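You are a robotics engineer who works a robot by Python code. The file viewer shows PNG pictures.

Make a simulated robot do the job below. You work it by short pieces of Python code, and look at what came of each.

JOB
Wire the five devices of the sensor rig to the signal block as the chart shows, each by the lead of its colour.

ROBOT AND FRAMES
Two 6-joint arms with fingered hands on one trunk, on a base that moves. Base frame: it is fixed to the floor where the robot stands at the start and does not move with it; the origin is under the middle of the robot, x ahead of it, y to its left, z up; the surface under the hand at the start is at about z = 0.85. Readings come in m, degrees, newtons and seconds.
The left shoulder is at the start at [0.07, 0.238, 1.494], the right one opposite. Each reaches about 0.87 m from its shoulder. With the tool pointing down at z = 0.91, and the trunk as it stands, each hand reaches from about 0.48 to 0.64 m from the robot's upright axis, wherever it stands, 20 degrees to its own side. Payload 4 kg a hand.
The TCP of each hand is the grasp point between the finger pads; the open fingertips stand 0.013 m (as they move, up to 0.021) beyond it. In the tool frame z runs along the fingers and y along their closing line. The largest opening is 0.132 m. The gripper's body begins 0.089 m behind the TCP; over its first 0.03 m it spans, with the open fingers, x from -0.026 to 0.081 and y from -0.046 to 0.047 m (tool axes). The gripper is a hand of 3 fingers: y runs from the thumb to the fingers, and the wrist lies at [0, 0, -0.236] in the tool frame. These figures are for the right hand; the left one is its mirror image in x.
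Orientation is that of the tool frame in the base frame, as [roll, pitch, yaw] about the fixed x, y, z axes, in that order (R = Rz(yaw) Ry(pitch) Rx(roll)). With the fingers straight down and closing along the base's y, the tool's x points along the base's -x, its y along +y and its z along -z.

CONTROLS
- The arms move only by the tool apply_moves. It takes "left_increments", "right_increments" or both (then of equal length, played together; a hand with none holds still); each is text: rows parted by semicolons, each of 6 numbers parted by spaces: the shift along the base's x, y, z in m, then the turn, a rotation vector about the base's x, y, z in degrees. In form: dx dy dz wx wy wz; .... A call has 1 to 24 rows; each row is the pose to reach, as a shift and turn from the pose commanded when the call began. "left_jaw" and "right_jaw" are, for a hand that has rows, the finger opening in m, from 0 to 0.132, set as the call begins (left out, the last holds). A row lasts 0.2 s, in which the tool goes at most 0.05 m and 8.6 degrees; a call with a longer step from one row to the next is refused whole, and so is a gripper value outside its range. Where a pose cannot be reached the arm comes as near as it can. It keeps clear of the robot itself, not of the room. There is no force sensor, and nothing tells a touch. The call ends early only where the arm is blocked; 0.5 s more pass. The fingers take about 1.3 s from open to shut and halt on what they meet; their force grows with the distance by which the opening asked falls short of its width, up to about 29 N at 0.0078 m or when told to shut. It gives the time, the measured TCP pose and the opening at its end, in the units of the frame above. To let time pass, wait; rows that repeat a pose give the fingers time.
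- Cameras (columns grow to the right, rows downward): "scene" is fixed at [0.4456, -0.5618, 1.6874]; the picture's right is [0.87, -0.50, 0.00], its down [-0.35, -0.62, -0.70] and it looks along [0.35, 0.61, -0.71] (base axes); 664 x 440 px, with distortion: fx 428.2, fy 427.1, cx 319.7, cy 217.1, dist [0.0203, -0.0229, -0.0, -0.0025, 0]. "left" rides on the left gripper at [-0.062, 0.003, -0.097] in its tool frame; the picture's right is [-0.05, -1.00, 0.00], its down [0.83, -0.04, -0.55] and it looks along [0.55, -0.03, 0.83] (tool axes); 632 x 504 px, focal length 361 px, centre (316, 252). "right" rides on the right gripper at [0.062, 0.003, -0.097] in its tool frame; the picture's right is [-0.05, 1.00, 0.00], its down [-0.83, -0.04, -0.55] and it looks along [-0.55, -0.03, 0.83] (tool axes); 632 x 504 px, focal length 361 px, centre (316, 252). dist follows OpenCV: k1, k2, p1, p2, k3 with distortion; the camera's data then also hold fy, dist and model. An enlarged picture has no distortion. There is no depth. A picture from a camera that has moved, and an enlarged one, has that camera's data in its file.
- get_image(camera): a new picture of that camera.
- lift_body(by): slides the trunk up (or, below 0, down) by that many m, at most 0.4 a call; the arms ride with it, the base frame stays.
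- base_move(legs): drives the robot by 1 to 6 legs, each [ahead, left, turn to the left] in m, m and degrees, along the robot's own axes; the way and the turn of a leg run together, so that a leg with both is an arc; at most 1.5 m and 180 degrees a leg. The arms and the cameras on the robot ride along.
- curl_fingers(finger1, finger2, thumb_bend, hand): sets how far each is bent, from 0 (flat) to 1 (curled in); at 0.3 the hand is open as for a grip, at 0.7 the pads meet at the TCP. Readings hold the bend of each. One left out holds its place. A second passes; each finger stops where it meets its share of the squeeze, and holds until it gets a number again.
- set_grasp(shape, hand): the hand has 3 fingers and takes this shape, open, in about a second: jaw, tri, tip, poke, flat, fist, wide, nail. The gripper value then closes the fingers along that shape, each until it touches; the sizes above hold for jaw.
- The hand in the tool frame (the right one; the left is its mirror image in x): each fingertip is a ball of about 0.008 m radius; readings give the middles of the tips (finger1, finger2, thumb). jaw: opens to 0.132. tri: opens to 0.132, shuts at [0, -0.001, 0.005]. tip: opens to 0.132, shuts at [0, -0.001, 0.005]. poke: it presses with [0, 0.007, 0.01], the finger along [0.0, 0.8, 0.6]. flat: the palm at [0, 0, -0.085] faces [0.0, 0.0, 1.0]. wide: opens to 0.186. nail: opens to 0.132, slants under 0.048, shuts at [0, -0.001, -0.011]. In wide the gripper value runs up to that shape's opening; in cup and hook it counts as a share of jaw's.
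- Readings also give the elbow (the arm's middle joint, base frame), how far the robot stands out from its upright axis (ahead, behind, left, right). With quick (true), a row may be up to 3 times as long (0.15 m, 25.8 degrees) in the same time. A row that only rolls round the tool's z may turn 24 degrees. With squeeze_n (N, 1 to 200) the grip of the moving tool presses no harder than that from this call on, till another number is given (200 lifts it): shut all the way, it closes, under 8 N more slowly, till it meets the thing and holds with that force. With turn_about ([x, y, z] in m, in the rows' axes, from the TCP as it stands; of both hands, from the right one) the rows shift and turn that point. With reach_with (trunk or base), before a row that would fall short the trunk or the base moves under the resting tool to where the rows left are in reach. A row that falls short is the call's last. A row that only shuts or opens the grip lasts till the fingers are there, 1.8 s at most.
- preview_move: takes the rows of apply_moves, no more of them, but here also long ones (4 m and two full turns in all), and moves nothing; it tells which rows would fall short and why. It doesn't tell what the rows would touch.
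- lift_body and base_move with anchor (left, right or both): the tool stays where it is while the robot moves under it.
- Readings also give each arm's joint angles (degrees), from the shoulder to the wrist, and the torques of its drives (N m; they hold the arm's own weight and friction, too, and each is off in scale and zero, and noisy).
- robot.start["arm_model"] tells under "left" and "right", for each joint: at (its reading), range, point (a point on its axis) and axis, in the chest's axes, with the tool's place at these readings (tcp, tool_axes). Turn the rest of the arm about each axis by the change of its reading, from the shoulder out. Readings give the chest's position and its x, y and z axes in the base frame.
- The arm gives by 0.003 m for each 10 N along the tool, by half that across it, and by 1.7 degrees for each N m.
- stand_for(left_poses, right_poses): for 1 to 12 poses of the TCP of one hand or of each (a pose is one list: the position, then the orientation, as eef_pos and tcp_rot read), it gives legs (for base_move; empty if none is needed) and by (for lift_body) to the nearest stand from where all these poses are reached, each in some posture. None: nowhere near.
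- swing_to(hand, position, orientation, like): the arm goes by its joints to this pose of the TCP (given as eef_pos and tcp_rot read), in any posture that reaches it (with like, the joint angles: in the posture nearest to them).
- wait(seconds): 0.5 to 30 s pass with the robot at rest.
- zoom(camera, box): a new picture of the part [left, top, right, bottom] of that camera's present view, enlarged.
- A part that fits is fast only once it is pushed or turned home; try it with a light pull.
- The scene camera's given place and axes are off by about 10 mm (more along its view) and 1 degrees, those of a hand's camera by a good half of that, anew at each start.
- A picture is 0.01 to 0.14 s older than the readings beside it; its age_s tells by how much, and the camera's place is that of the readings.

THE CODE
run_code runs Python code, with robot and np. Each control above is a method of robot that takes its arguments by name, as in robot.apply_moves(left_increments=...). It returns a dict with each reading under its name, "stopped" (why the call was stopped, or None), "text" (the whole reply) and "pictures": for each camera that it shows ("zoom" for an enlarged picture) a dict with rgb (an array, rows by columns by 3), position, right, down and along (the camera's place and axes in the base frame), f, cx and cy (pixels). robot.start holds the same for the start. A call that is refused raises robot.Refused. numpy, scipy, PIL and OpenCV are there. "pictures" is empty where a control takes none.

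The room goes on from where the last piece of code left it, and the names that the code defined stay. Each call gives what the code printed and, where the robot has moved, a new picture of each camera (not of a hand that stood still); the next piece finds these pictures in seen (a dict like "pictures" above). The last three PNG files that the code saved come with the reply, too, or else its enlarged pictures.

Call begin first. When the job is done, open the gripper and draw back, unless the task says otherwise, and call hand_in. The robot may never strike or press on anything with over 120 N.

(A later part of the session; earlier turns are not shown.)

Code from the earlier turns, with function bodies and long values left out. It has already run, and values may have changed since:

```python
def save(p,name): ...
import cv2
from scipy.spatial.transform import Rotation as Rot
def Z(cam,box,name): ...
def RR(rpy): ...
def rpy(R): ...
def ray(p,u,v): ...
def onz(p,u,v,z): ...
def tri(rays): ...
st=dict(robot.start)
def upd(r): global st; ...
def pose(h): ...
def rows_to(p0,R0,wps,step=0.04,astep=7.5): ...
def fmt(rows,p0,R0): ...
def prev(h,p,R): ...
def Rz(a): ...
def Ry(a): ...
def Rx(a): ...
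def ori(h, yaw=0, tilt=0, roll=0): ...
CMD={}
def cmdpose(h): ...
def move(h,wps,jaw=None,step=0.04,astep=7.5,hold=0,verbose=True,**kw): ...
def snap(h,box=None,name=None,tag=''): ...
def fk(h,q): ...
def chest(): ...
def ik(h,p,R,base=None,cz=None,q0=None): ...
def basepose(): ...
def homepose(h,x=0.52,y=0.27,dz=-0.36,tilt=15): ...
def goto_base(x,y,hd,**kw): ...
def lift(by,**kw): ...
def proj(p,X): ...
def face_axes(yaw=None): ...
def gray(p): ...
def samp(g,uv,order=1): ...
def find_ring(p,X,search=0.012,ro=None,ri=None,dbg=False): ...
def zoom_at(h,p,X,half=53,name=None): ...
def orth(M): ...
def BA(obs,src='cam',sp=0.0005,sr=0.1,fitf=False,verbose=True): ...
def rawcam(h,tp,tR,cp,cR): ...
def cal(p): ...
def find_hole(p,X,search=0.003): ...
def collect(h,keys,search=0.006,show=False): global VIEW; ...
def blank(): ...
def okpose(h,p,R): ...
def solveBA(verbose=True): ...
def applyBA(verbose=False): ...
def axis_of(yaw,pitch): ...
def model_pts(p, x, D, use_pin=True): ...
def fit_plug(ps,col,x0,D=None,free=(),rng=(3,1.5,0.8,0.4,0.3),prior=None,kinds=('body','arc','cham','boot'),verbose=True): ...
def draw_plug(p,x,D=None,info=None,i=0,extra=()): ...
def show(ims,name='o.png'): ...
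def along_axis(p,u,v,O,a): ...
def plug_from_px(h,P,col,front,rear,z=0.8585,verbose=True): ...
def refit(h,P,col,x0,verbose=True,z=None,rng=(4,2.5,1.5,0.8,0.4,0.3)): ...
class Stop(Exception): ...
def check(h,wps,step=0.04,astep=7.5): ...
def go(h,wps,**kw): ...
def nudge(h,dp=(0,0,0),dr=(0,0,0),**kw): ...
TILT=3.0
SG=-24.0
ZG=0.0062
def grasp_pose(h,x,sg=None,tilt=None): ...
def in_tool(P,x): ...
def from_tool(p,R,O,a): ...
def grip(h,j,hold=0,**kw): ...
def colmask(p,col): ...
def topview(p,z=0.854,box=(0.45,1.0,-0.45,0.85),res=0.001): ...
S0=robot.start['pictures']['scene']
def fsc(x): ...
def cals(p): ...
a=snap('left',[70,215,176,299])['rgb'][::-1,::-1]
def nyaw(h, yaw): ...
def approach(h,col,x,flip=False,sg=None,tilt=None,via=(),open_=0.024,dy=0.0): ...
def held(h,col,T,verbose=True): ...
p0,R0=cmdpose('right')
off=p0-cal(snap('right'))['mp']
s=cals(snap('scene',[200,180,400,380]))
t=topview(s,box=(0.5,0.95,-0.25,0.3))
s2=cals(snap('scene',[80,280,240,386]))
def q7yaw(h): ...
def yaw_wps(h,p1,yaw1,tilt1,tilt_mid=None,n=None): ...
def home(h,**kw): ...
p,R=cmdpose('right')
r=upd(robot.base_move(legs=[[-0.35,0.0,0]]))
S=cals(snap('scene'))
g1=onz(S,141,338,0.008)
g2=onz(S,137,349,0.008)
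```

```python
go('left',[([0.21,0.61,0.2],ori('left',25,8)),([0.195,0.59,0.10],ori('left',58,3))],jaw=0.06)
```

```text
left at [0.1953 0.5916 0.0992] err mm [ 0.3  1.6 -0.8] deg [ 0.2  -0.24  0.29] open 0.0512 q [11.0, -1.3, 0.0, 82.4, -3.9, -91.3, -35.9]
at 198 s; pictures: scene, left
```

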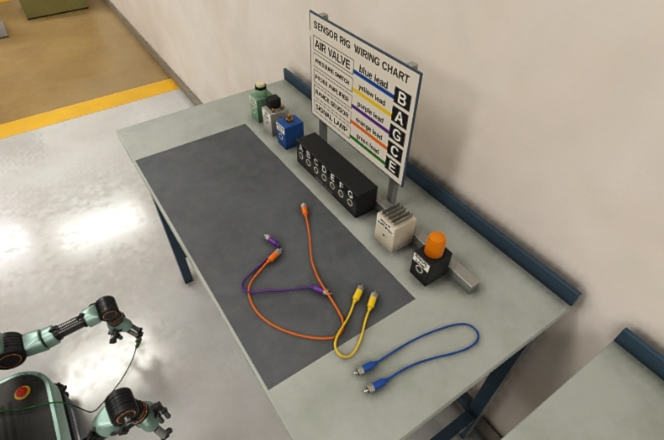

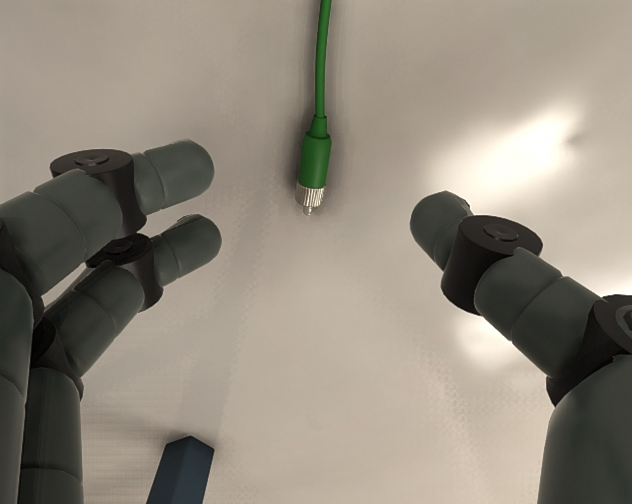

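```python
ZAX=0.008
def grasp_pose(h,x,sg=None,tilt=None,yaw=None):
    sg=SG if sg is None else sg; tilt=TILT if tilt is None else tilt
    a=axis_of(x[3],0); p=np.array(x[:3])/1000+a*sg/1000; R=ori(h,x[3],tilt)
    p[2]=ZAX
    return p-R@np.array([0,-0.0005,ZG]),R
def approach(h,col,x,flip=False,sg=None,tilt=None,via=(),open_=0.025,dy=0.0):
    def gpose(x):
        if not flip: gp,gR=grasp_pose(h,x,sg,tilt)
        else:
            gp=np.array(x[:3])/1000+axis_of(x[3],0)*(-0.020); gR=ori(h,x[3]+180,0); gp[2]=ZAX; gp=gp-gR@np.array([0,-0.0005,ZG])
        return gp+gR[:,1]*dy,gR
    gp,gR=gpose(x)
    go(h,list(via)+[(gp+[0,0,0.05],gR),(gp+[0,0,0.026],gR)],jaw=open_,verbose=False)
    P=cal(snap(h)); I=refit(h,P,col,x,z=ZAX); gp,gR=gpose(I['x']); d=gp-P['mp']
    dr=Rot.from_matrix(gR@P['mR'].T).as_rotvec(degrees=True)
    if np.linalg.norm(d[:2])>0.012 or I['inl'][0]<35 or abs(I['x'][2]-ZAX*1000)>3.5: show([I['im'],P['rgb']]); raise Stop('plug fit off %s'%d)
    nudge(h,[d[0],d[1],d[2]+0.011],dr)
    P=cal(snap(h)); I=refit(h,P,col,I['x'],z=ZAX); gp,gR=gpose(I['x']); d=gp-P['mp']
    if np.linalg.norm(d[:2])>0.005 or I['inl'][0]<30: show([I['im'],P['rgb']]); raise Stop('plug fit off %s'%d)
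    d[2]+=0.5*np.clip(I['x'][2]/1000-ZAX,-0.0015,0.0015)
    nudge(h,d,step=0.006)
    P=cal(snap(h)); I=refit(h,P,col,I['x'],z=ZAX); T=in_tool(P,I['x']); print('tcp',P['mp'],'in tool',T[0]*1000,T[1],st[h+'_opening'])
    return I,T
P=cal(snap('left'))
I=plug_from_px('left',P,'green',(309,203),(319,133),z=ZAX)
I,T=approach('left','green',I['x'])
grip('left',0.0,squeeze_n=200)
I2,T=held('left','green',T)
show([I['im'],I2['im']])
```

```text
plug [220.04 628.87   8.35  54.06   1.03] sd [0.05 0.07 0.24 0.07 0.55] inl [80] of [91] med [0.02] {}
plug [220.96 629.06   8.63  54.09   0.92] sd [0.04 0.05 0.18 0.06 0.49] inl [86] of [91] med [0.022] {}
plug [221.29 628.74   8.63  53.98   0.84] sd [0.04 0.04 0.16 0.06 0.46] inl [85] of [91] med [0.017] {}
plug [220.4  629.02   8.43  54.04   1.07] sd [0.04 0.04 0.13 0.05 0.4 ] inl [87] of [91] med [0.019] {}
tcp [0.2064 0.6089 0.0144] in tool [24.2483 -0.5156  7.1458] [0.9996 0.0007 0.0292] 0.025
plug [220.04 631.63  -5.37  62.22 -29.27] sd [0.26 0.37 0.38 0.11 0.52] inl [21] of [45] med [0.106] {}
  in tool [25.6383 -2.2574 20.9223] [ 0.8391 -0.1274  0.5289] open 0.0108
at 202 s; pictures: scene, left, o.png
```

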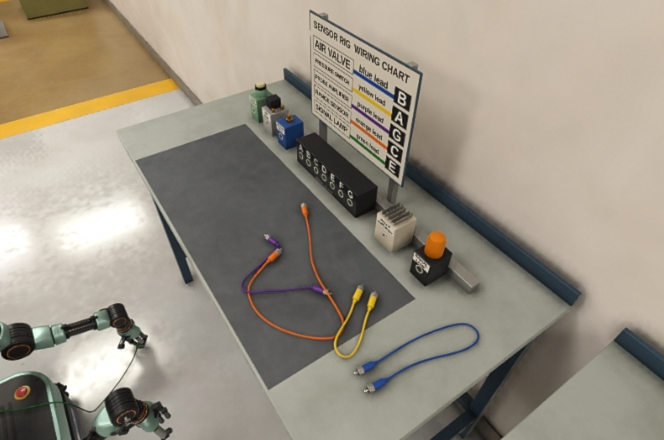

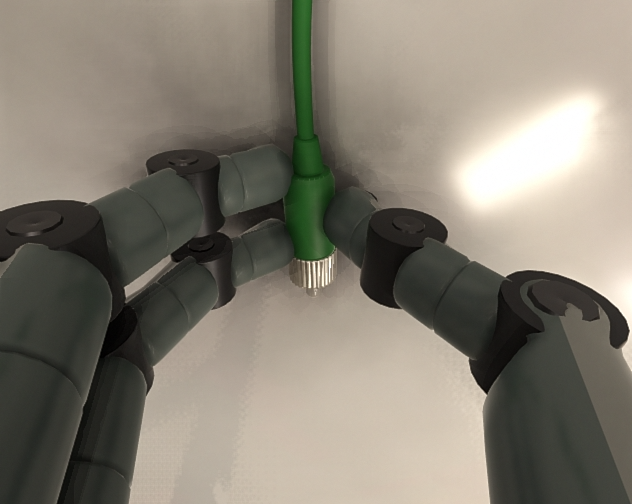

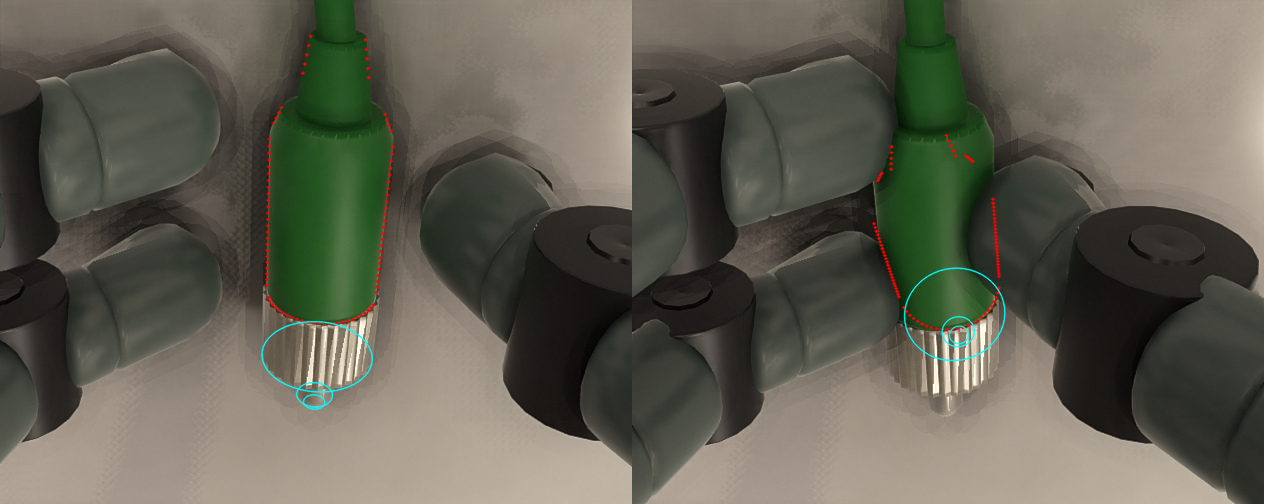

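```python
def held(h,col,T,verbose=True,wide=True):
    P=cal(snap(h)); x0=from_tool(P['mp'],P['mR'],*T)
    c=x0[:3]/1000-axis_of(*x0[3:])*0.018; dep=(c-P['position'])@P['along']
    zz=cal(zoom_at(h,P,c,int(max(53,0.034*361/dep))))
    def pr(x):
        O,a=in_tool(P,x); return [(O[2]-T[0][2])/0.0007,(a[2]-T[1][2])/0.02]
    best=None
    starts=[(0,0)]+([(dy,da) for dy in(-2,0,2) for da in(-5,0,5) if (dy,da)!=(0,0)] if wide else [])
    for dy,da in starts:
        a=Rz(da)@T[1]; O=T[0]-T[1]*0.024+a*0.024+np.array([0,dy/1000,0])
        try: I=fit_plug([zz],col,from_tool(P['mp'],P['mR'],O,a),rng=(1.5,0.8,0.4),prior=pr,verbose=False)
        except Exception as e: continue
        if best is None or I['inl'][0]>best['inl'][0]: best=I
    I=fit_plug([zz],col,best['x'],rng=(0.4,0.25,0.2),verbose=verbose)
    T=in_tool(P,I['x']); I['P']=P; I['p']=zz; I['im']=draw_plug(zz,I['x'])
    if verbose: print('  in tool',T[0]*1000,T[1],'open',st[h+'_opening'])
    return I,T
T=(np.array([0.02425,-0.0005,0.0071]),np.array([0.9996,0.0007,0.0292]))
I2,T=held('left','green',T)
nudge('left',[0,0,0.05],step=0.01)
I3,T=held('left','green',T)
go('left',yaw_wps('left',[0.20,0.58,0.27],10,15),step=0.02)
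show([I2['im'],I3['im']])
```

```text
plug [220.06 629.24   9.23  59.45   2.27] sd [0.06 0.06 0.23 0.08 0.7 ] inl [43] of [48] med [0.018] {}
  in tool [24.4118 -0.7265  6.2538] [ 0.9956 -0.0934  0.0074] open 0.0108
plug [220.   630.81  58.73  59.33   3.05] sd [0.06 0.07 0.26 0.09 0.83] inl [48] of [50] med [0.019] {}
  in tool [24.7433 -0.7471  6.4664] [ 0.9958 -0.0911 -0.0055] open 0.0108
left at [0.2003 0.5811 0.269 ] err mm [ 0.3  1.1 -1. ] deg [-0.36 -0.16 -0.3 ] open 0.0109 q [9.4, -3.7, 0.0, 115.1, -5.1, -109.1, -86.6]
at 207 s; pictures: scene, left, o.png
```

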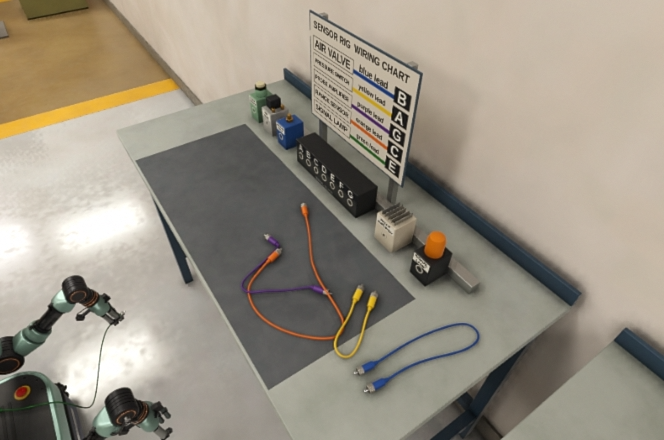

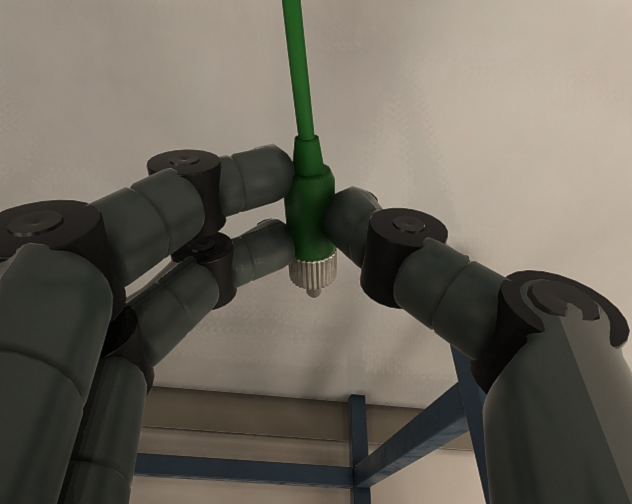

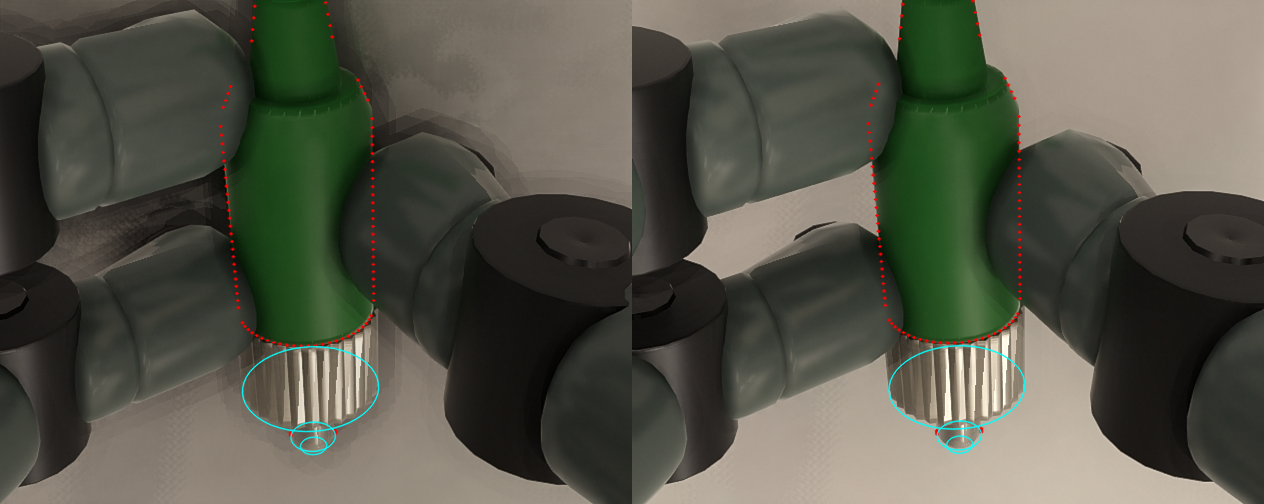

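```python
go('left',([0.15,0.58,0.27],ori('left',4,22)),step=0.02)
ims=[]
for by in (0.2,0.2,0.2,0.2):
    lift(by); ims.append(snap('scene')['rgb'][60:440,0:260])
show(ims); print(st['left_opening'],pose('left')[0])
```

```text
left at [0.1484 0.5783 0.2691] err mm [-1.6 -1.7 -0.9] deg [-0.11  0.19 -0.04] open 0.0109 q [-4.5, -2.1, 0.0, 129.3, -1.7, -102.9, -91.5]
lift None [-0.2717, 0.3175, 0.8512]
lift None [-0.2717, 0.3167, 1.0543]
lift None [-0.269, 0.3155, 1.2555]
lift None [-0.2689, 0.3182, 1.4534]
0.0093 [0.1501 0.5797 1.0684]
at 221 s; pictures: scene, right, left, o.png
```

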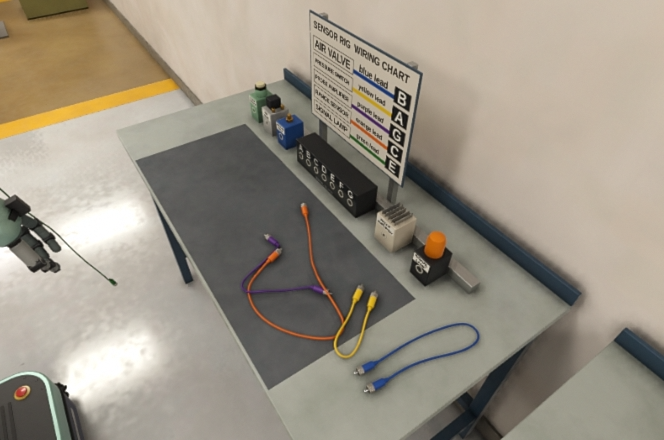

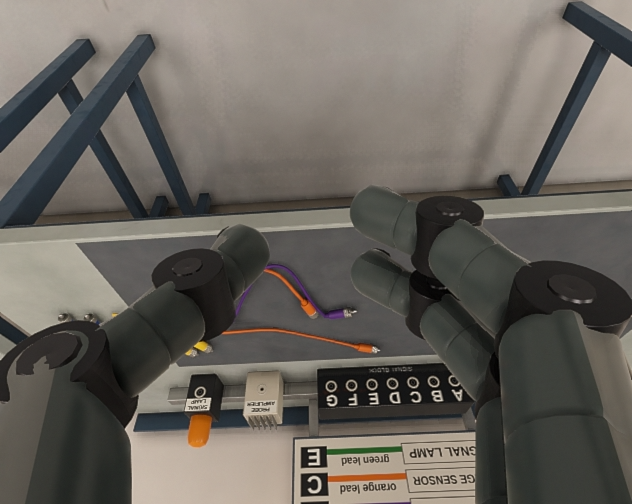

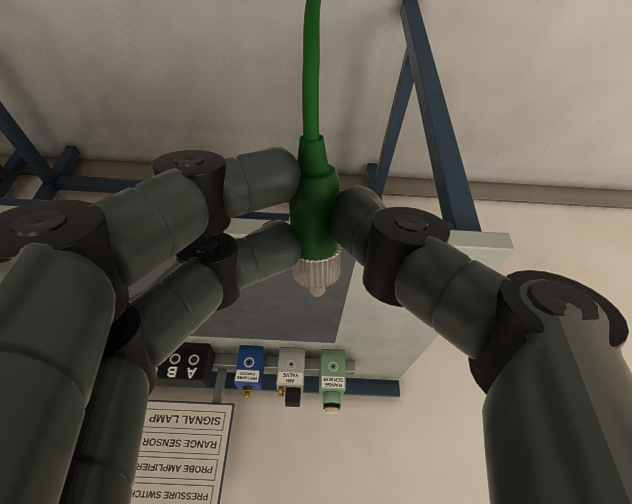

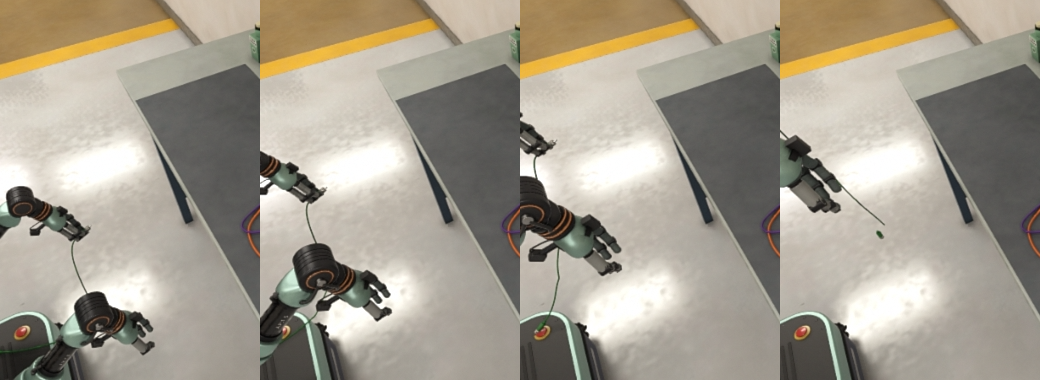

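```python
I3,T=held('left','green',T); print(st['left_fingertips'])
pts=[]
for i in range(8):
    upd(robot.wait(seconds=0.5)); S=snap('scene'); m=colmask(S,'green'); m[:200]=0; m[:,200:]=0; ys,xs=np.nonzero(m); 
    pts.append((int(xs[ys.argmax()]),int(ys.max())) if len(ys) else None)
print(pts)
I4,T=held('left','green',T)
show([I3['im'],I4['im']])
```

```text
plug [ 176.05  583.7  1071.77    9.     22.5 ] sd [0.14 0.05 0.28 0.1  0.93] inl [40] of [45] med [0.022] {}
  in tool [25.1091 -1.312   7.1401] [ 0.9966 -0.0814 -0.0146] open 0.0093
[[-0.0115, 0.0123, 0.004], [0.012, 0.0112, 0.0039], [0.0002, -0.0123, 0.0041]]
[(82, 309), (93, 303), (56, 328), (97, 296), (65, 324), (76, 312), (90, 306), (61, 324)]
plug [ 176.33  582.92 1071.74    8.73   21.84] sd [0.16 0.06 0.3  0.13 1.07] inl [39] of [44] med [0.027] {}
  in tool [25.1228 -0.8826  7.6753] [ 0.9971 -0.0765 -0.002 ] open 0.0101
at 236 s; pictures: scene, o.png
```

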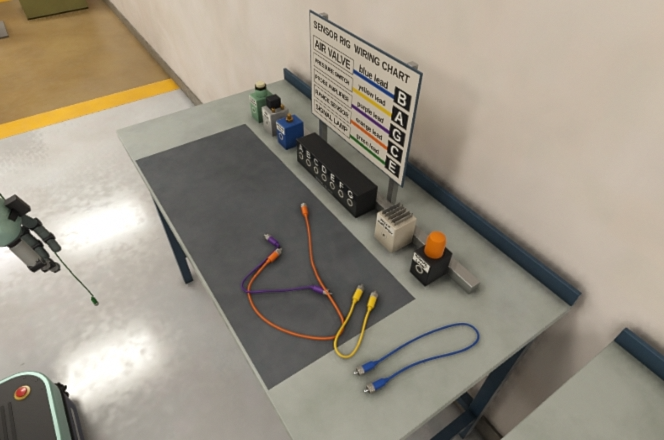

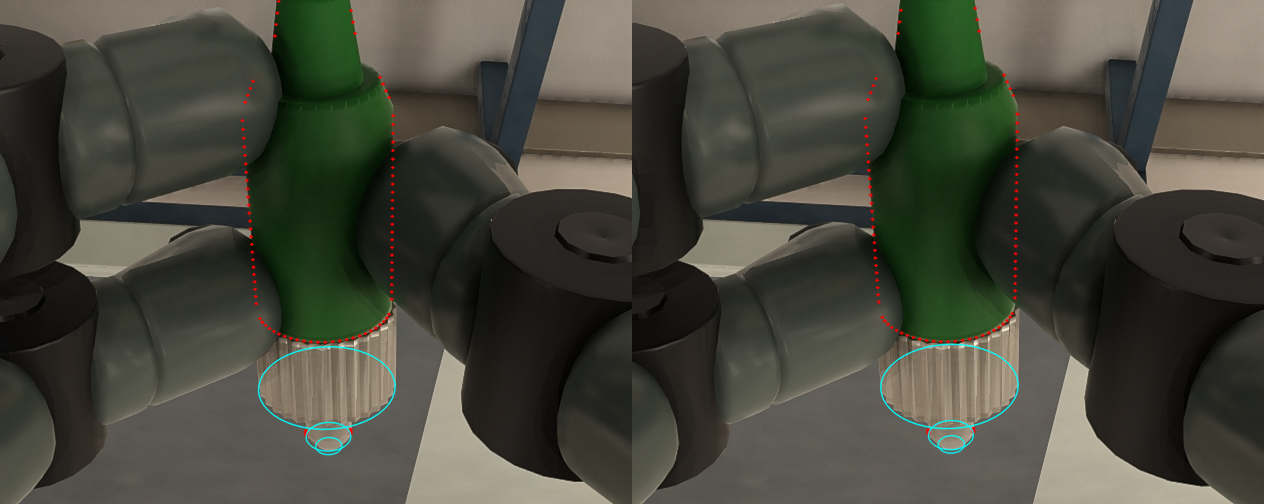

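```python
S=cals(snap('scene')); o,d=ray(S,77,316); t=(0.58-o[1])/d[1]; print('lowest',o+t*d, pose('left')[0])
b=basepose()
for z in (1.5,1.6,1.7,1.75):
    for tl in (60,80):
        p=np.r_[b[:2],0]+Rz(b[2])@np.array([0.55,0.25,z]); print(z,tl,ik('left',p,ori('left',4,tl),cz=1.49))
```

```text
lowest [0.0917 0.58   0.3605] [0.1502 0.5789 1.0693]
1.5 60 (array([  44.,   15.,  136.,   18., -115.,  -77.]), 22.2)
1.5 80 (array([ 31.,   9., 144.,   6., -95., -83.]), 4.0)
1.6 60 (array([  59.,   24.,  127.,   34., -115.,  -71.]), 54.5)
1.6 80 (array([  54.,    7.,  137.,    7., -111.,  -85.]), 0.0)
1.7 60 (array([  76.,   16.,  112.,   26., -115.,  -79.]), 81.2)
1.7 80 (array([  72.,    6.,  125.,    7., -115.,  -86.]), 12.0)
1.75 60 (array([  89.,    5.,   96.,    7., -115.,  -88.]), 84.4)
1.75 80 (array([  81.,    5.,  117.,    6., -115.,  -88.]), 17.1)
at 238 s; pictures: none, as the robot has not moved
```

```python
lift(0.035)
def rel(x,y,z):
    b=basepose(); return np.r_[b[:2],0]+Rz(b[2])@np.array([x,y,z])
hd=basepose()[2]
go('left',[(rel(0.50,0.26,1.2),ori('left',hd,35)),(rel(0.56,0.26,1.40),ori('left',hd,60)),(rel(0.57,0.26,1.55),ori('left',hd,78)),(rel(0.57,0.26,1.65),ori('left',hd,86))],step=0.02,astep=4)
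upd(robot.wait(seconds=8))
def green_low():
    S=snap('scene'); m=colmask(S,'green'); m[70:130,240:280]=0
    n,lab,stt,cen=cv2.connectedComponentsWithStats(m.astype('uint8')); m[:, 300:]=0
    ys,xs=np.nonzero(m); return (int(xs[ys.argmax()]),int(ys.max())) if len(ys) else None
pts=[]
for i in range(5):
    upd(robot.wait(seconds=0.5)); pts.append(green_low())
print(pts,st['left_opening'])
o,d=ray(cals(S0),*np.mean(pts,0)); t=(pose('left')[0][1]-o[1])/d[1]; print('lowest',o+t*d)
```

```text
lift None [-0.2696, 0.3164, 1.4894]
left at [0.278  0.6178 1.6495] err mm [ 0.7  0.1 -0.5] deg [ 0.03 -0.5  -0.2 ] open 0.01 q [59.0, 10.3, 0.0, 131.5, 9.6, -103.3, -83.0]
[(62, 162), (62, 162), (63, 163), (62, 162), (62, 162)] 0.01
lowest [0.2822 0.6197 0.9468]
at 261 s; pictures: scene, right, left
```

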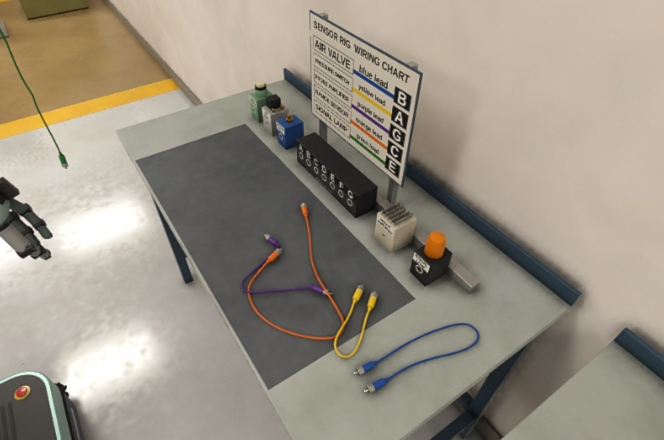

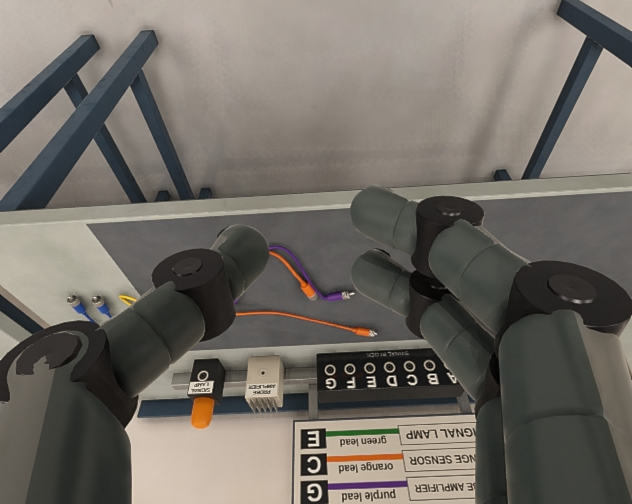

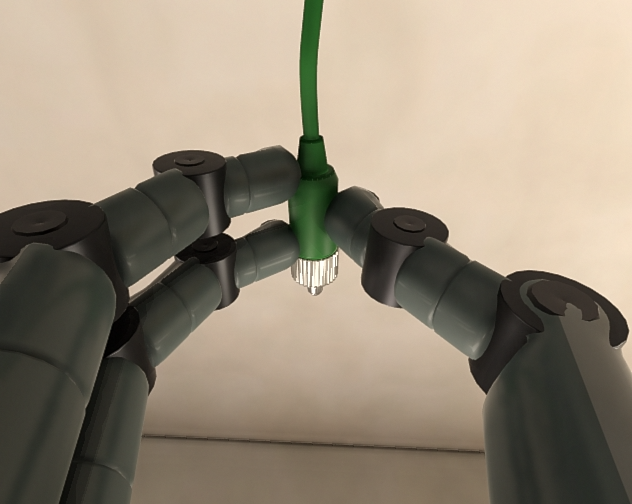

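```python
goto_base(0.03,-0.15,4.1)
upd(robot.wait(seconds=15))
print(pose('left')[0])
pts=[]
for i in range(4):
    upd(robot.wait(seconds=0.5)); pts.append(green_low())
print(pts)
```

```text
base None [0.0186, -0.157, 3.8] [0.0227, -0.1545, 1.4883]
[0.5734 0.1429 1.6508]
[(223, 234), (222, 234), (223, 234), (223, 234)]
at 282 s; pictures: scene, right, left
```

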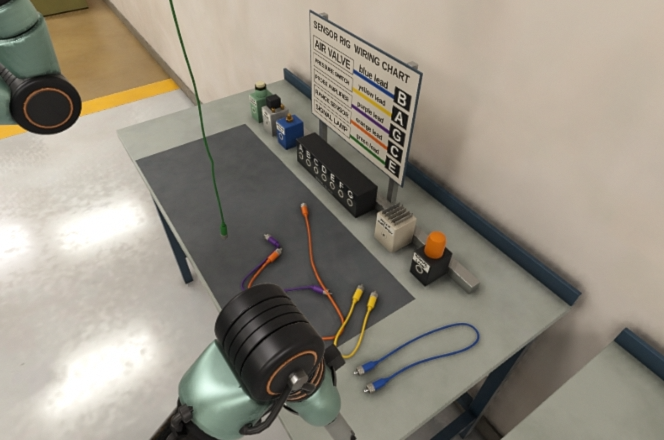

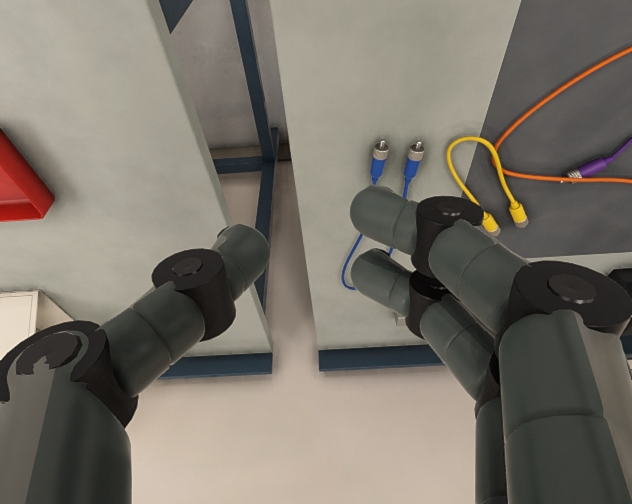

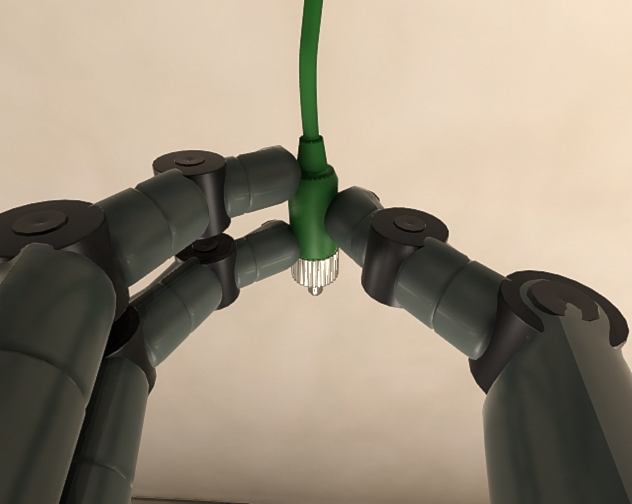

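```python
def shift_base(dx,dy,**kw):
    b=basepose(); d=Rz(-b[2])@np.array([dx,dy,0])
    r=upd(robot.base_move(legs=[[float(d[0]),float(d[1]),0.0]],**kw)); CMD.clear(); print('base',r['stopped'],basepose()); return r
go('left',[([0.575,0.15,1.60],ori('left',4,82)),([0.575,0.185,1.565],ori('left',4,78)),([0.572,0.26,1.52],ori('left',4,72)),([0.57,0.34,1.45],ori('left',4,62))],step=0.015,astep=4)
a=snap('scene')['rgb'][100:330,90:400]
shift_base(0,0.2,anchor='left')
go('left',[([0.567,0.45,1.345],ori('left',10,48)),([0.563,0.56,1.22],ori('left',20,32))],step=0.015,astep=4)
show([a,snap('scene')['rgb'][100:330,90:400]])
```

```text
left hand would fall short: row 4 (row 4: the arm can't take that pose from this posture; short by 0.09 m and 9.0 degrees; the last pose is in reach with the trunk moved by -0.1 m; with reach_with the robot looks for a place from which the rows are in reach)
left fingertips at the last pose, as now bent (base frame): [[0.568, 0.328, 1.437], [0.579, 0.33, 1.458], [0.571, 0.352, 1.448]]
Traceback (most recent call last):
  File "code51", line 5, in <module>
    go('left',[([0.575,0.15,1.60],ori('left',4,82)),([0.575,0.185,1.565],ori('left',4,78)),([0.572,0.26,1.52],ori('left',4,72)),([0.57,0.34,1.45],ori('left',4,62))],step=0.015,astep=4)
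    ~~^^^^^^^^^^^^^^^^^^^^^^^^^^^^^^^^^^^^^^^^^^^^^^^^^^^^^^^^^^^^^^^^^^^^^^^^^^^^^^^^^^^^^^^^^^^^^^^^^^^^^^^^^^^^^^^^^^^^^^^^^^^^^^^^^^^^^^^^^^^^^^^^^^^^^^^^^^^^^^^^^^^^^^^^^^^^^^^^^^
  File "code23", line 11, in go
    if not ok: print(t); raise Stop('unreachable')
                         ^^^^^^^^^^^^^^^^^^^^^^^^^
Stop: unreachable
at 282 s; pictures: scene
```

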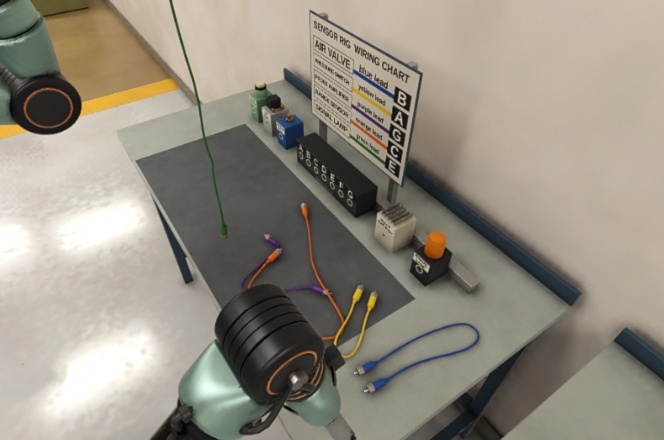

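```python
path=[([0.575,0.15,1.60],4,82),([0.575,0.185,1.565],4,78),([0.572,0.25,1.525],4,75),([0.57,0.32,1.465],4,68),([0.568,0.39,1.40],4,58),([0.566,0.47,1.32],6,47),([0.564,0.55,1.235],12,34)]
ims=[]
for p,yw,tl in path:
    b=basepose(); ry=(Rz(-b[2])@(np.array(p)-np.r_[b[:2],0]))[1]
    if ry>0.33: shift_base(0,min(0.09,ry-0.30),anchor='left')
    go('left',(p,ori('left',yw,tl)),step=0.012,astep=3)
    ims.append(snap('scene')['rgb'][100:330,90:400])
show([ims[1],ims[3],ims[5],ims[6]])
```

```text
left at [0.5739 0.1506 1.6004] err mm [-1.1  0.6  0.4] deg [-0.09 -0.11 -0.19] open 0.0101 q [52.0, 13.7, 0.0, 134.2, 11.9, -102.9, -80.2]
left at [0.5712 0.1863 1.5636] err mm [-3.8  1.3 -1.4] deg [-0.08 -0.01  0.21] open 0.0101 q [46.1, 30.6, 0.0, 133.9, 25.4, -97.4, -69.1]
base None [ 0.0185 -0.0855  3.5   ]
left at [0.5716 0.2489 1.5267] err mm [-0.4 -1.1  1.7] deg [ 0.09 -0.19  0.09] open 0.0099 q [40.3, 29.8, 0.0, 135.8, 23.8, -96.5, -69.1]
base None [ 0.0161 -0.0124  3.7   ]
left at [0.5689 0.3199 1.4653] err mm [-1.1 -0.1  0.3] deg [-0.11 -0.01 -0.08] open 0.0097 q [32.7, 32.4, 0.0, 136.7, 25.7, -95.9, -66.8]
base None [0.0203 0.0481 3.5   ]
left at [0.5671 0.3898 1.4011] err mm [-0.9 -0.2  1.1] deg [-0.37 -0.03 -0.09] open 0.0002 q [27.8, 32.7, 0.0, 133.8, 27.8, -97.9, -67.4]
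base None [0.0185 0.1343 3.6   ]
left at [0.5655 0.4703 1.3175] err mm [-0.5  0.3 -2.5] deg [-0.02  0.2   0.1 ] open 0.0002 q [23.0, 21.6, 0.0, 129.5, 18.2, -103.6, -74.7]
base None [0.0178 0.2089 3.4   ]
left at [0.5643 0.5516 1.2341] err mm [ 0.3  1.6 -0.9] deg [-0.06 -0.12 -0.06] open 0.0002 q [20.7, 16.1, 0.0, 119.9, 11.5, -106.0, -76.1]
at 312 s; pictures: scene, right, left, o.png
```

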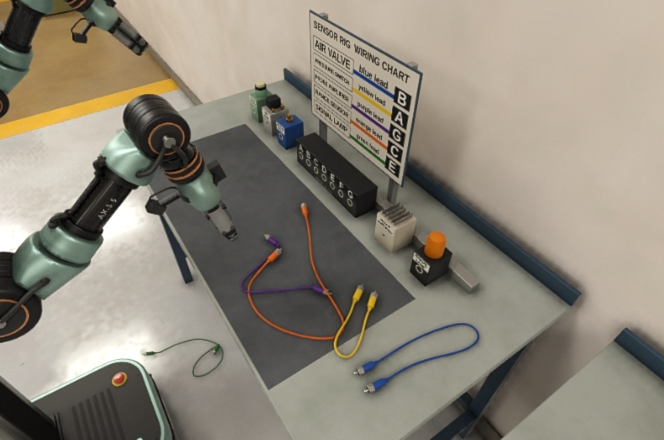

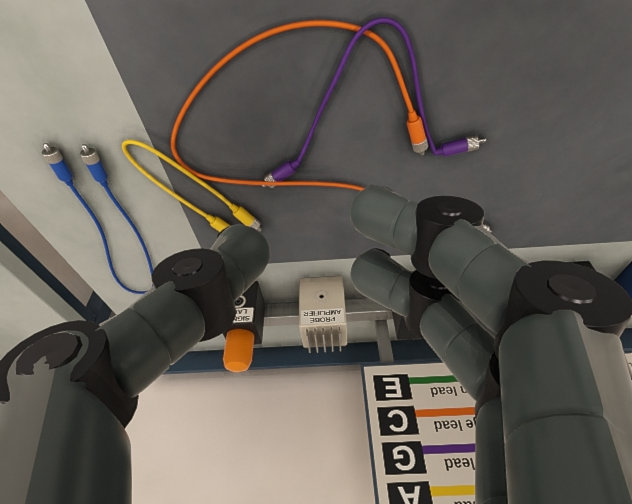

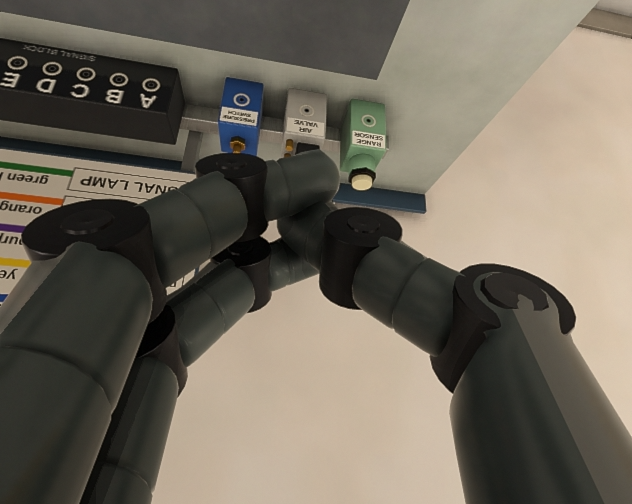

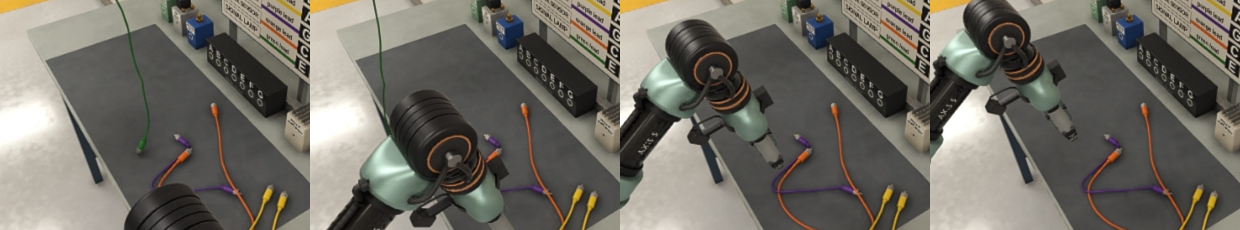

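```python
hd=basepose()[2]
go('left',homepose('left'),jaw=0.06)
z=cals(snap('scene',[120,310,250,396],'z0.png'))
S=cals(S0)
print('plug a',onz(S,148,353,0.008),'plug b',onz(S,217,349,0.008),'loop',onz(S,196,375,0.003),basepose())
```

```text
left at [0.5204 0.5123 1.1293] err mm [-0.5  3.   0.8] deg [ 0.1  -0.09  0.13] open 0.0592 q [16.1, 8.6, 0.0, 111.2, 9.2, -111.9, -86.8]
plug a [0.2308 0.5478 0.008 ] plug b [0.488  0.4229 0.008 ] loop [0.3761 0.3589 0.003 ] [0.0178 0.2088 3.4   ]
at 314 s; pictures: scene, left, z0.png
```

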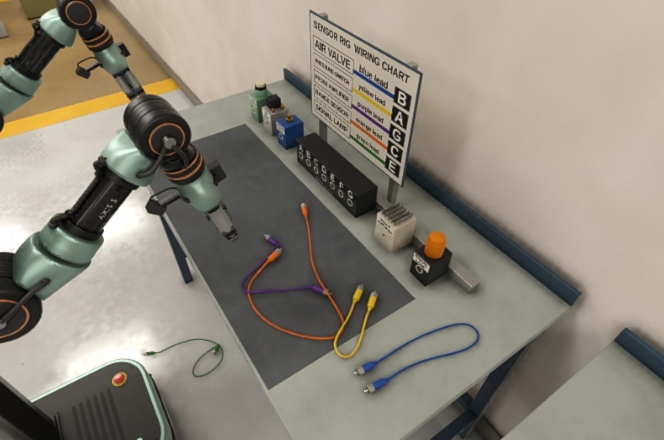

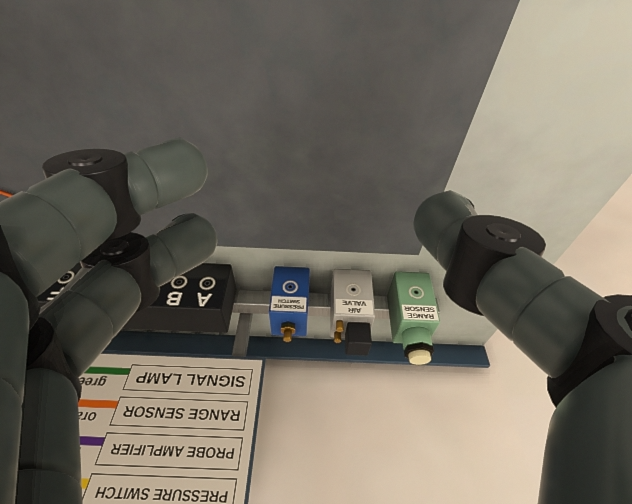

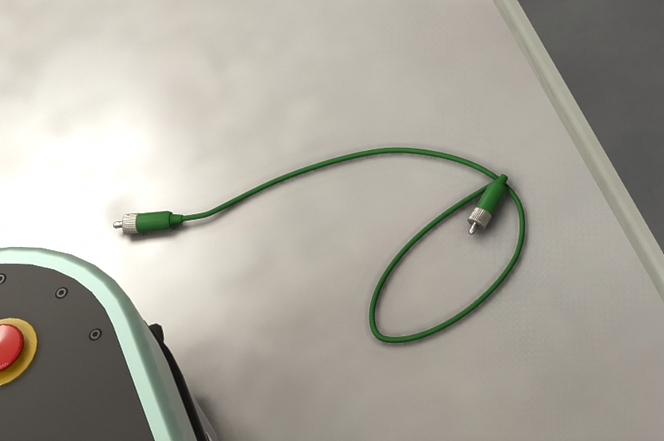

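```python
shift_base(-0.28,0.02); shift_base(0,0.04)
lift(-0.4); lift(-0.4); lift(-0.05)
f=onz(z,124,224,0.008); r_=onz(z,172,219,0.008); yaw=np.degrees(np.arctan2(*(f-r_)[[1,0]])); print(f,yaw)
c=(f+r_)/2
go('left',[([c[0],c[1],0.2],ori('left',20,8))]); go('left',yaw_wps('left',[c[0]+0.01,c[1],0.10],yaw,3))
```

```text
base None [-0.2518  0.2259  3.2   ]
base None [-0.2515  0.2712  3.1   ]
lift None [-0.2498, 0.2676, 1.0904]
lift None [-0.2514, 0.2672, 0.6892]
lift None [-0.2509, 0.2664, 0.6374]
[0.2154 0.5517 0.008 ] 157.24913087458694
left at [0.2333 0.543  0.2003] err mm [ 0.  -1.2  0.3] deg [0.09 0.03 0.21] open 0.0594 q [12.4, 0.4, 0.0, 102.1, -2.1, -106.7, -73.7]
left at [0.2429 0.5439 0.0977] err mm [-0.4 -0.3 -2.3] deg [-0.    0.   -0.05] open 0.0594 q [19.0, 0.7, 0.0, 74.7, -0.7, -96.3, 63.8]
at 336 s; pictures: scene, right, left
```

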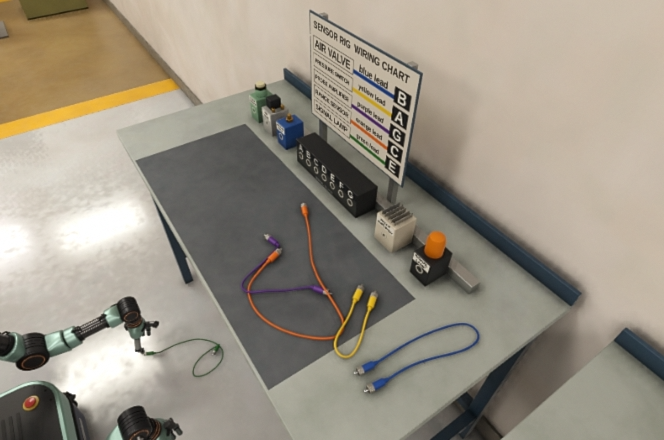

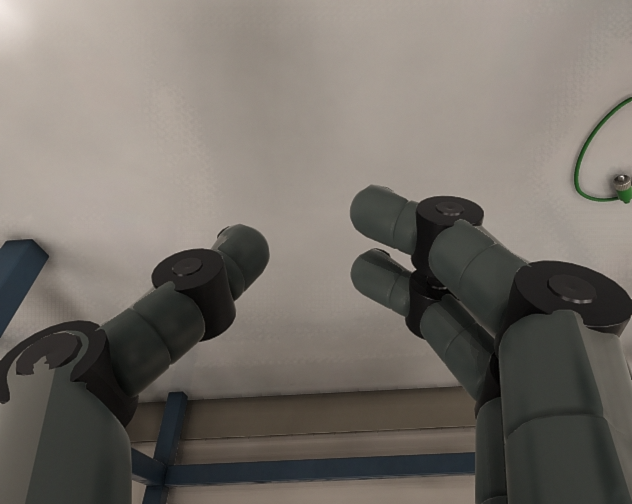

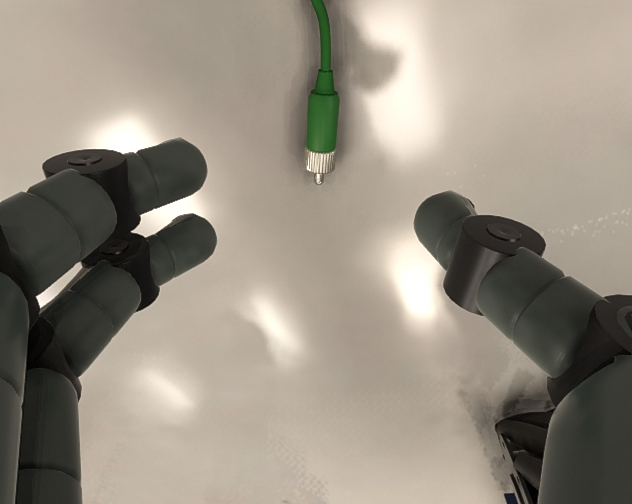

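```python
SG=-22.0; TILT=2.0
P=cal(snap('left'))
I=plug_from_px('left',P,'green',(320,170),(324,93),z=ZAX)
I,T=approach('left','green',I['x'])
for k in range(2):
    nudge('left',[0,0,-0.0015]); P=cal(snap('left')); I=refit('left',P,'green',I['x'],z=ZAX,verbose=False); T=in_tool(P,I['x'])
    print('down',P['mp'][2],T[0]*1000,st['left_fingertips'],st['left_joint torques'])
grip('left',0.0,squeeze_n=8)
I2,T=held('left','green',T); print(st['left_fingertips'])
nudge('left',[0,0,0.03],step=0.008)
ims=[]
for k in range(3):
    I3,T=held('left','green',T,wide=(k==0)); print(st['time'],st['left_fingertips']); ims.append(I3['im'])
    if k<2: upd(robot.wait(seconds=30))
show([I2['im'],ims[0],ims[2]])
```

```text
plug [218.33 550.53   7.95 157.4    0.84] sd [0.07 0.03 0.22 0.07 0.4 ] inl [83] of [91] med [0.019] {}
plug [218.24 550.22   8.41 157.42   1.01] sd [0.07 0.04 0.2  0.06 0.45] inl [80] of [91] med [0.022] {}
plug [219.49 550.14   9.49 157.39   1.04] sd [0.06 0.03 0.18 0.06 0.47] inl [81] of [91] med [0.023] {}
plug [218.84 550.93  10.03 157.37   1.4 ] sd [0.06 0.03 0.17 0.06 0.44] inl [81] of [91] med [0.022] {}
tcp [0.2378 0.5424 0.0158] in tool [20.5886  0.5866  6.4416] [1.     0.001  0.0074] 0.0242
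down 0.015565138851513019 [20.6985  0.5137  6.2398] [[-0.012, 0.0207, 0.0049], [0.012, 0.0198, 0.0055], [-0.0002, -0.0206, 0.0038]] [10.03, 0.82, -0.05, 4.44, 0.17, 0.44, 0.09]
down 0.014974881791233352 [20.6718  0.2857  5.9625] [[-0.012, 0.0207, 0.0049], [0.012, 0.0198, 0.0055], [-0.0003, -0.0217, 0.0049]] [10.05, 1.02, 0.01, 3.62, 0.14, 0.72, 0.1]
plug [216.68 545.52   7.61 161.66   1.35] sd [0.06 0.05 0.2  0.1  0.55] inl [63] of [70] med [0.02] {}
  in tool [20.853  -3.3882  8.0773] [ 0.9971 -0.0759  0.0064] open 0.0135
[[-0.0119, 0.0166, 0.0054], [0.0125, 0.0133, 0.006], [0.0002, -0.0187, 0.0049]]
plug [215.71 546.01  34.49 162.31   1.1 ] sd [0.09 0.06 0.26 0.1  0.67] inl [51] of [61] med [0.026] {}
  in tool [20.401  -4.2066  6.9467] [ 0.9963 -0.0855  0.0126] open 0.0099
345.0 [[-0.0116, 0.0114, 0.0047], [0.0122, 0.0102, 0.0045], [0.0005, -0.0164, 0.004]]
plug [215.67 545.88  34.04 162.52   0.94] sd [0.08 0.04 0.26 0.07 0.63] inl [49] of [61] med [0.013] {}
  in tool [20.3415 -4.4393  7.2976] [ 0.9959 -0.0891  0.0155] open 0.0084
375.1 [[-0.012, 0.0101, 0.0048], [0.0122, 0.0102, 0.0045], [-0.0002, -0.0166, 0.0049]]
plug [215.61 545.81  34.01 162.72   0.64] sd [0.09 0.05 0.3  0.08 0.73] inl [49] of [58] med [0.02] {}
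  in tool [20.3648 -4.5235  7.3253] [ 0.9955 -0.0927  0.0207] open 0.0093
405.1 [[-0.012, 0.0124, 0.0051], [0.0122, 0.0102, 0.0045], [-0.0002, -0.0166, 0.0049]]
at 405 s; pictures: scene, left, o.png
```

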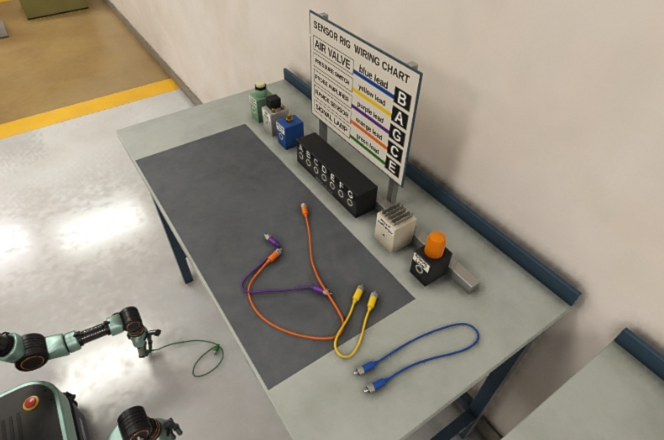

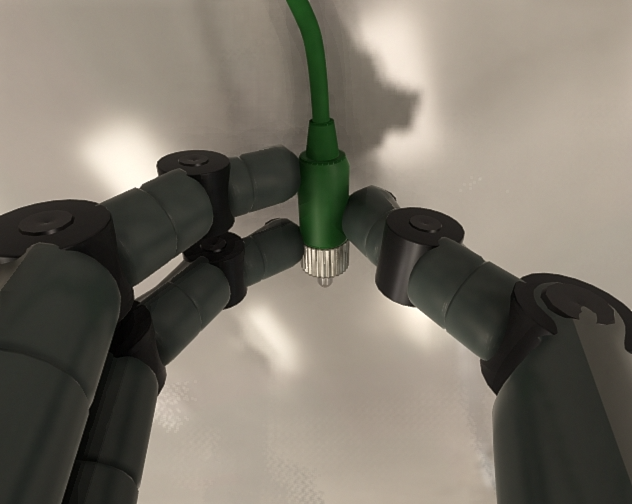

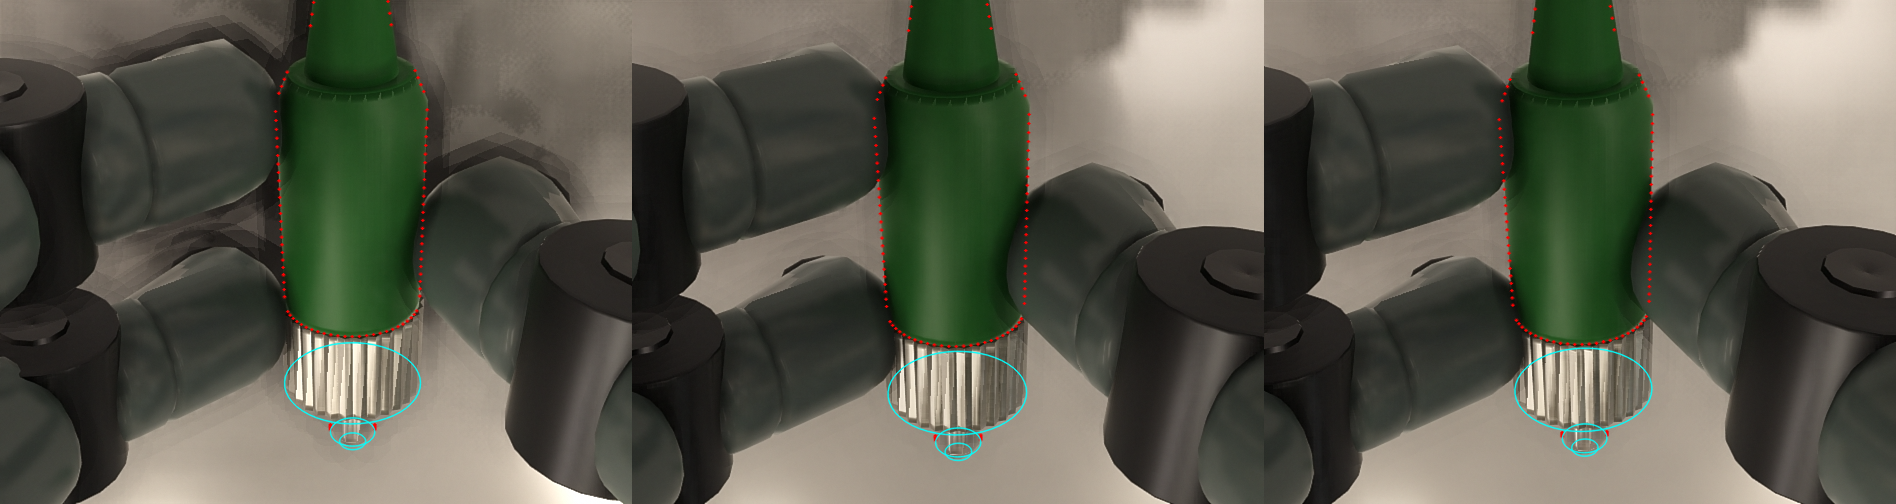

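```python
go('left',yaw_wps('left',[0.30,0.50,0.25],3,12),step=0.02,astep=7)
lift(0.4); lift(0.4); lift(0.05)
I3,T=held('left','green',T,wide=False); print(st['time'])
S=snap('scene')
show([I3['im'],S['rgb']])
```

```text
left at [0.3005 0.501  0.2484] err mm [ 0.5  1.  -1.6] deg [-0.11  0.29 -0.22] open 0.0093 q [23.4, -6.1, 0.0, 94.9, -6.0, -106.4, -90.7]
lift None [-0.2488, 0.2667, 1.0353]
lift None [-0.2476, 0.2676, 1.4394]
lift None [-0.2475, 0.267, 1.4884]
plug [ 323.26  506.39 1095.05    8.81   13.01] sd [0.16 0.04 0.42 0.09 1.02] inl [48] of [55] med [0.023] {}
  in tool [20.2427 -4.6916  6.4784] [ 0.9951 -0.0962 -0.0223] open 0.0093
422.9
at 425 s; pictures: scene, right, left, o.png
```

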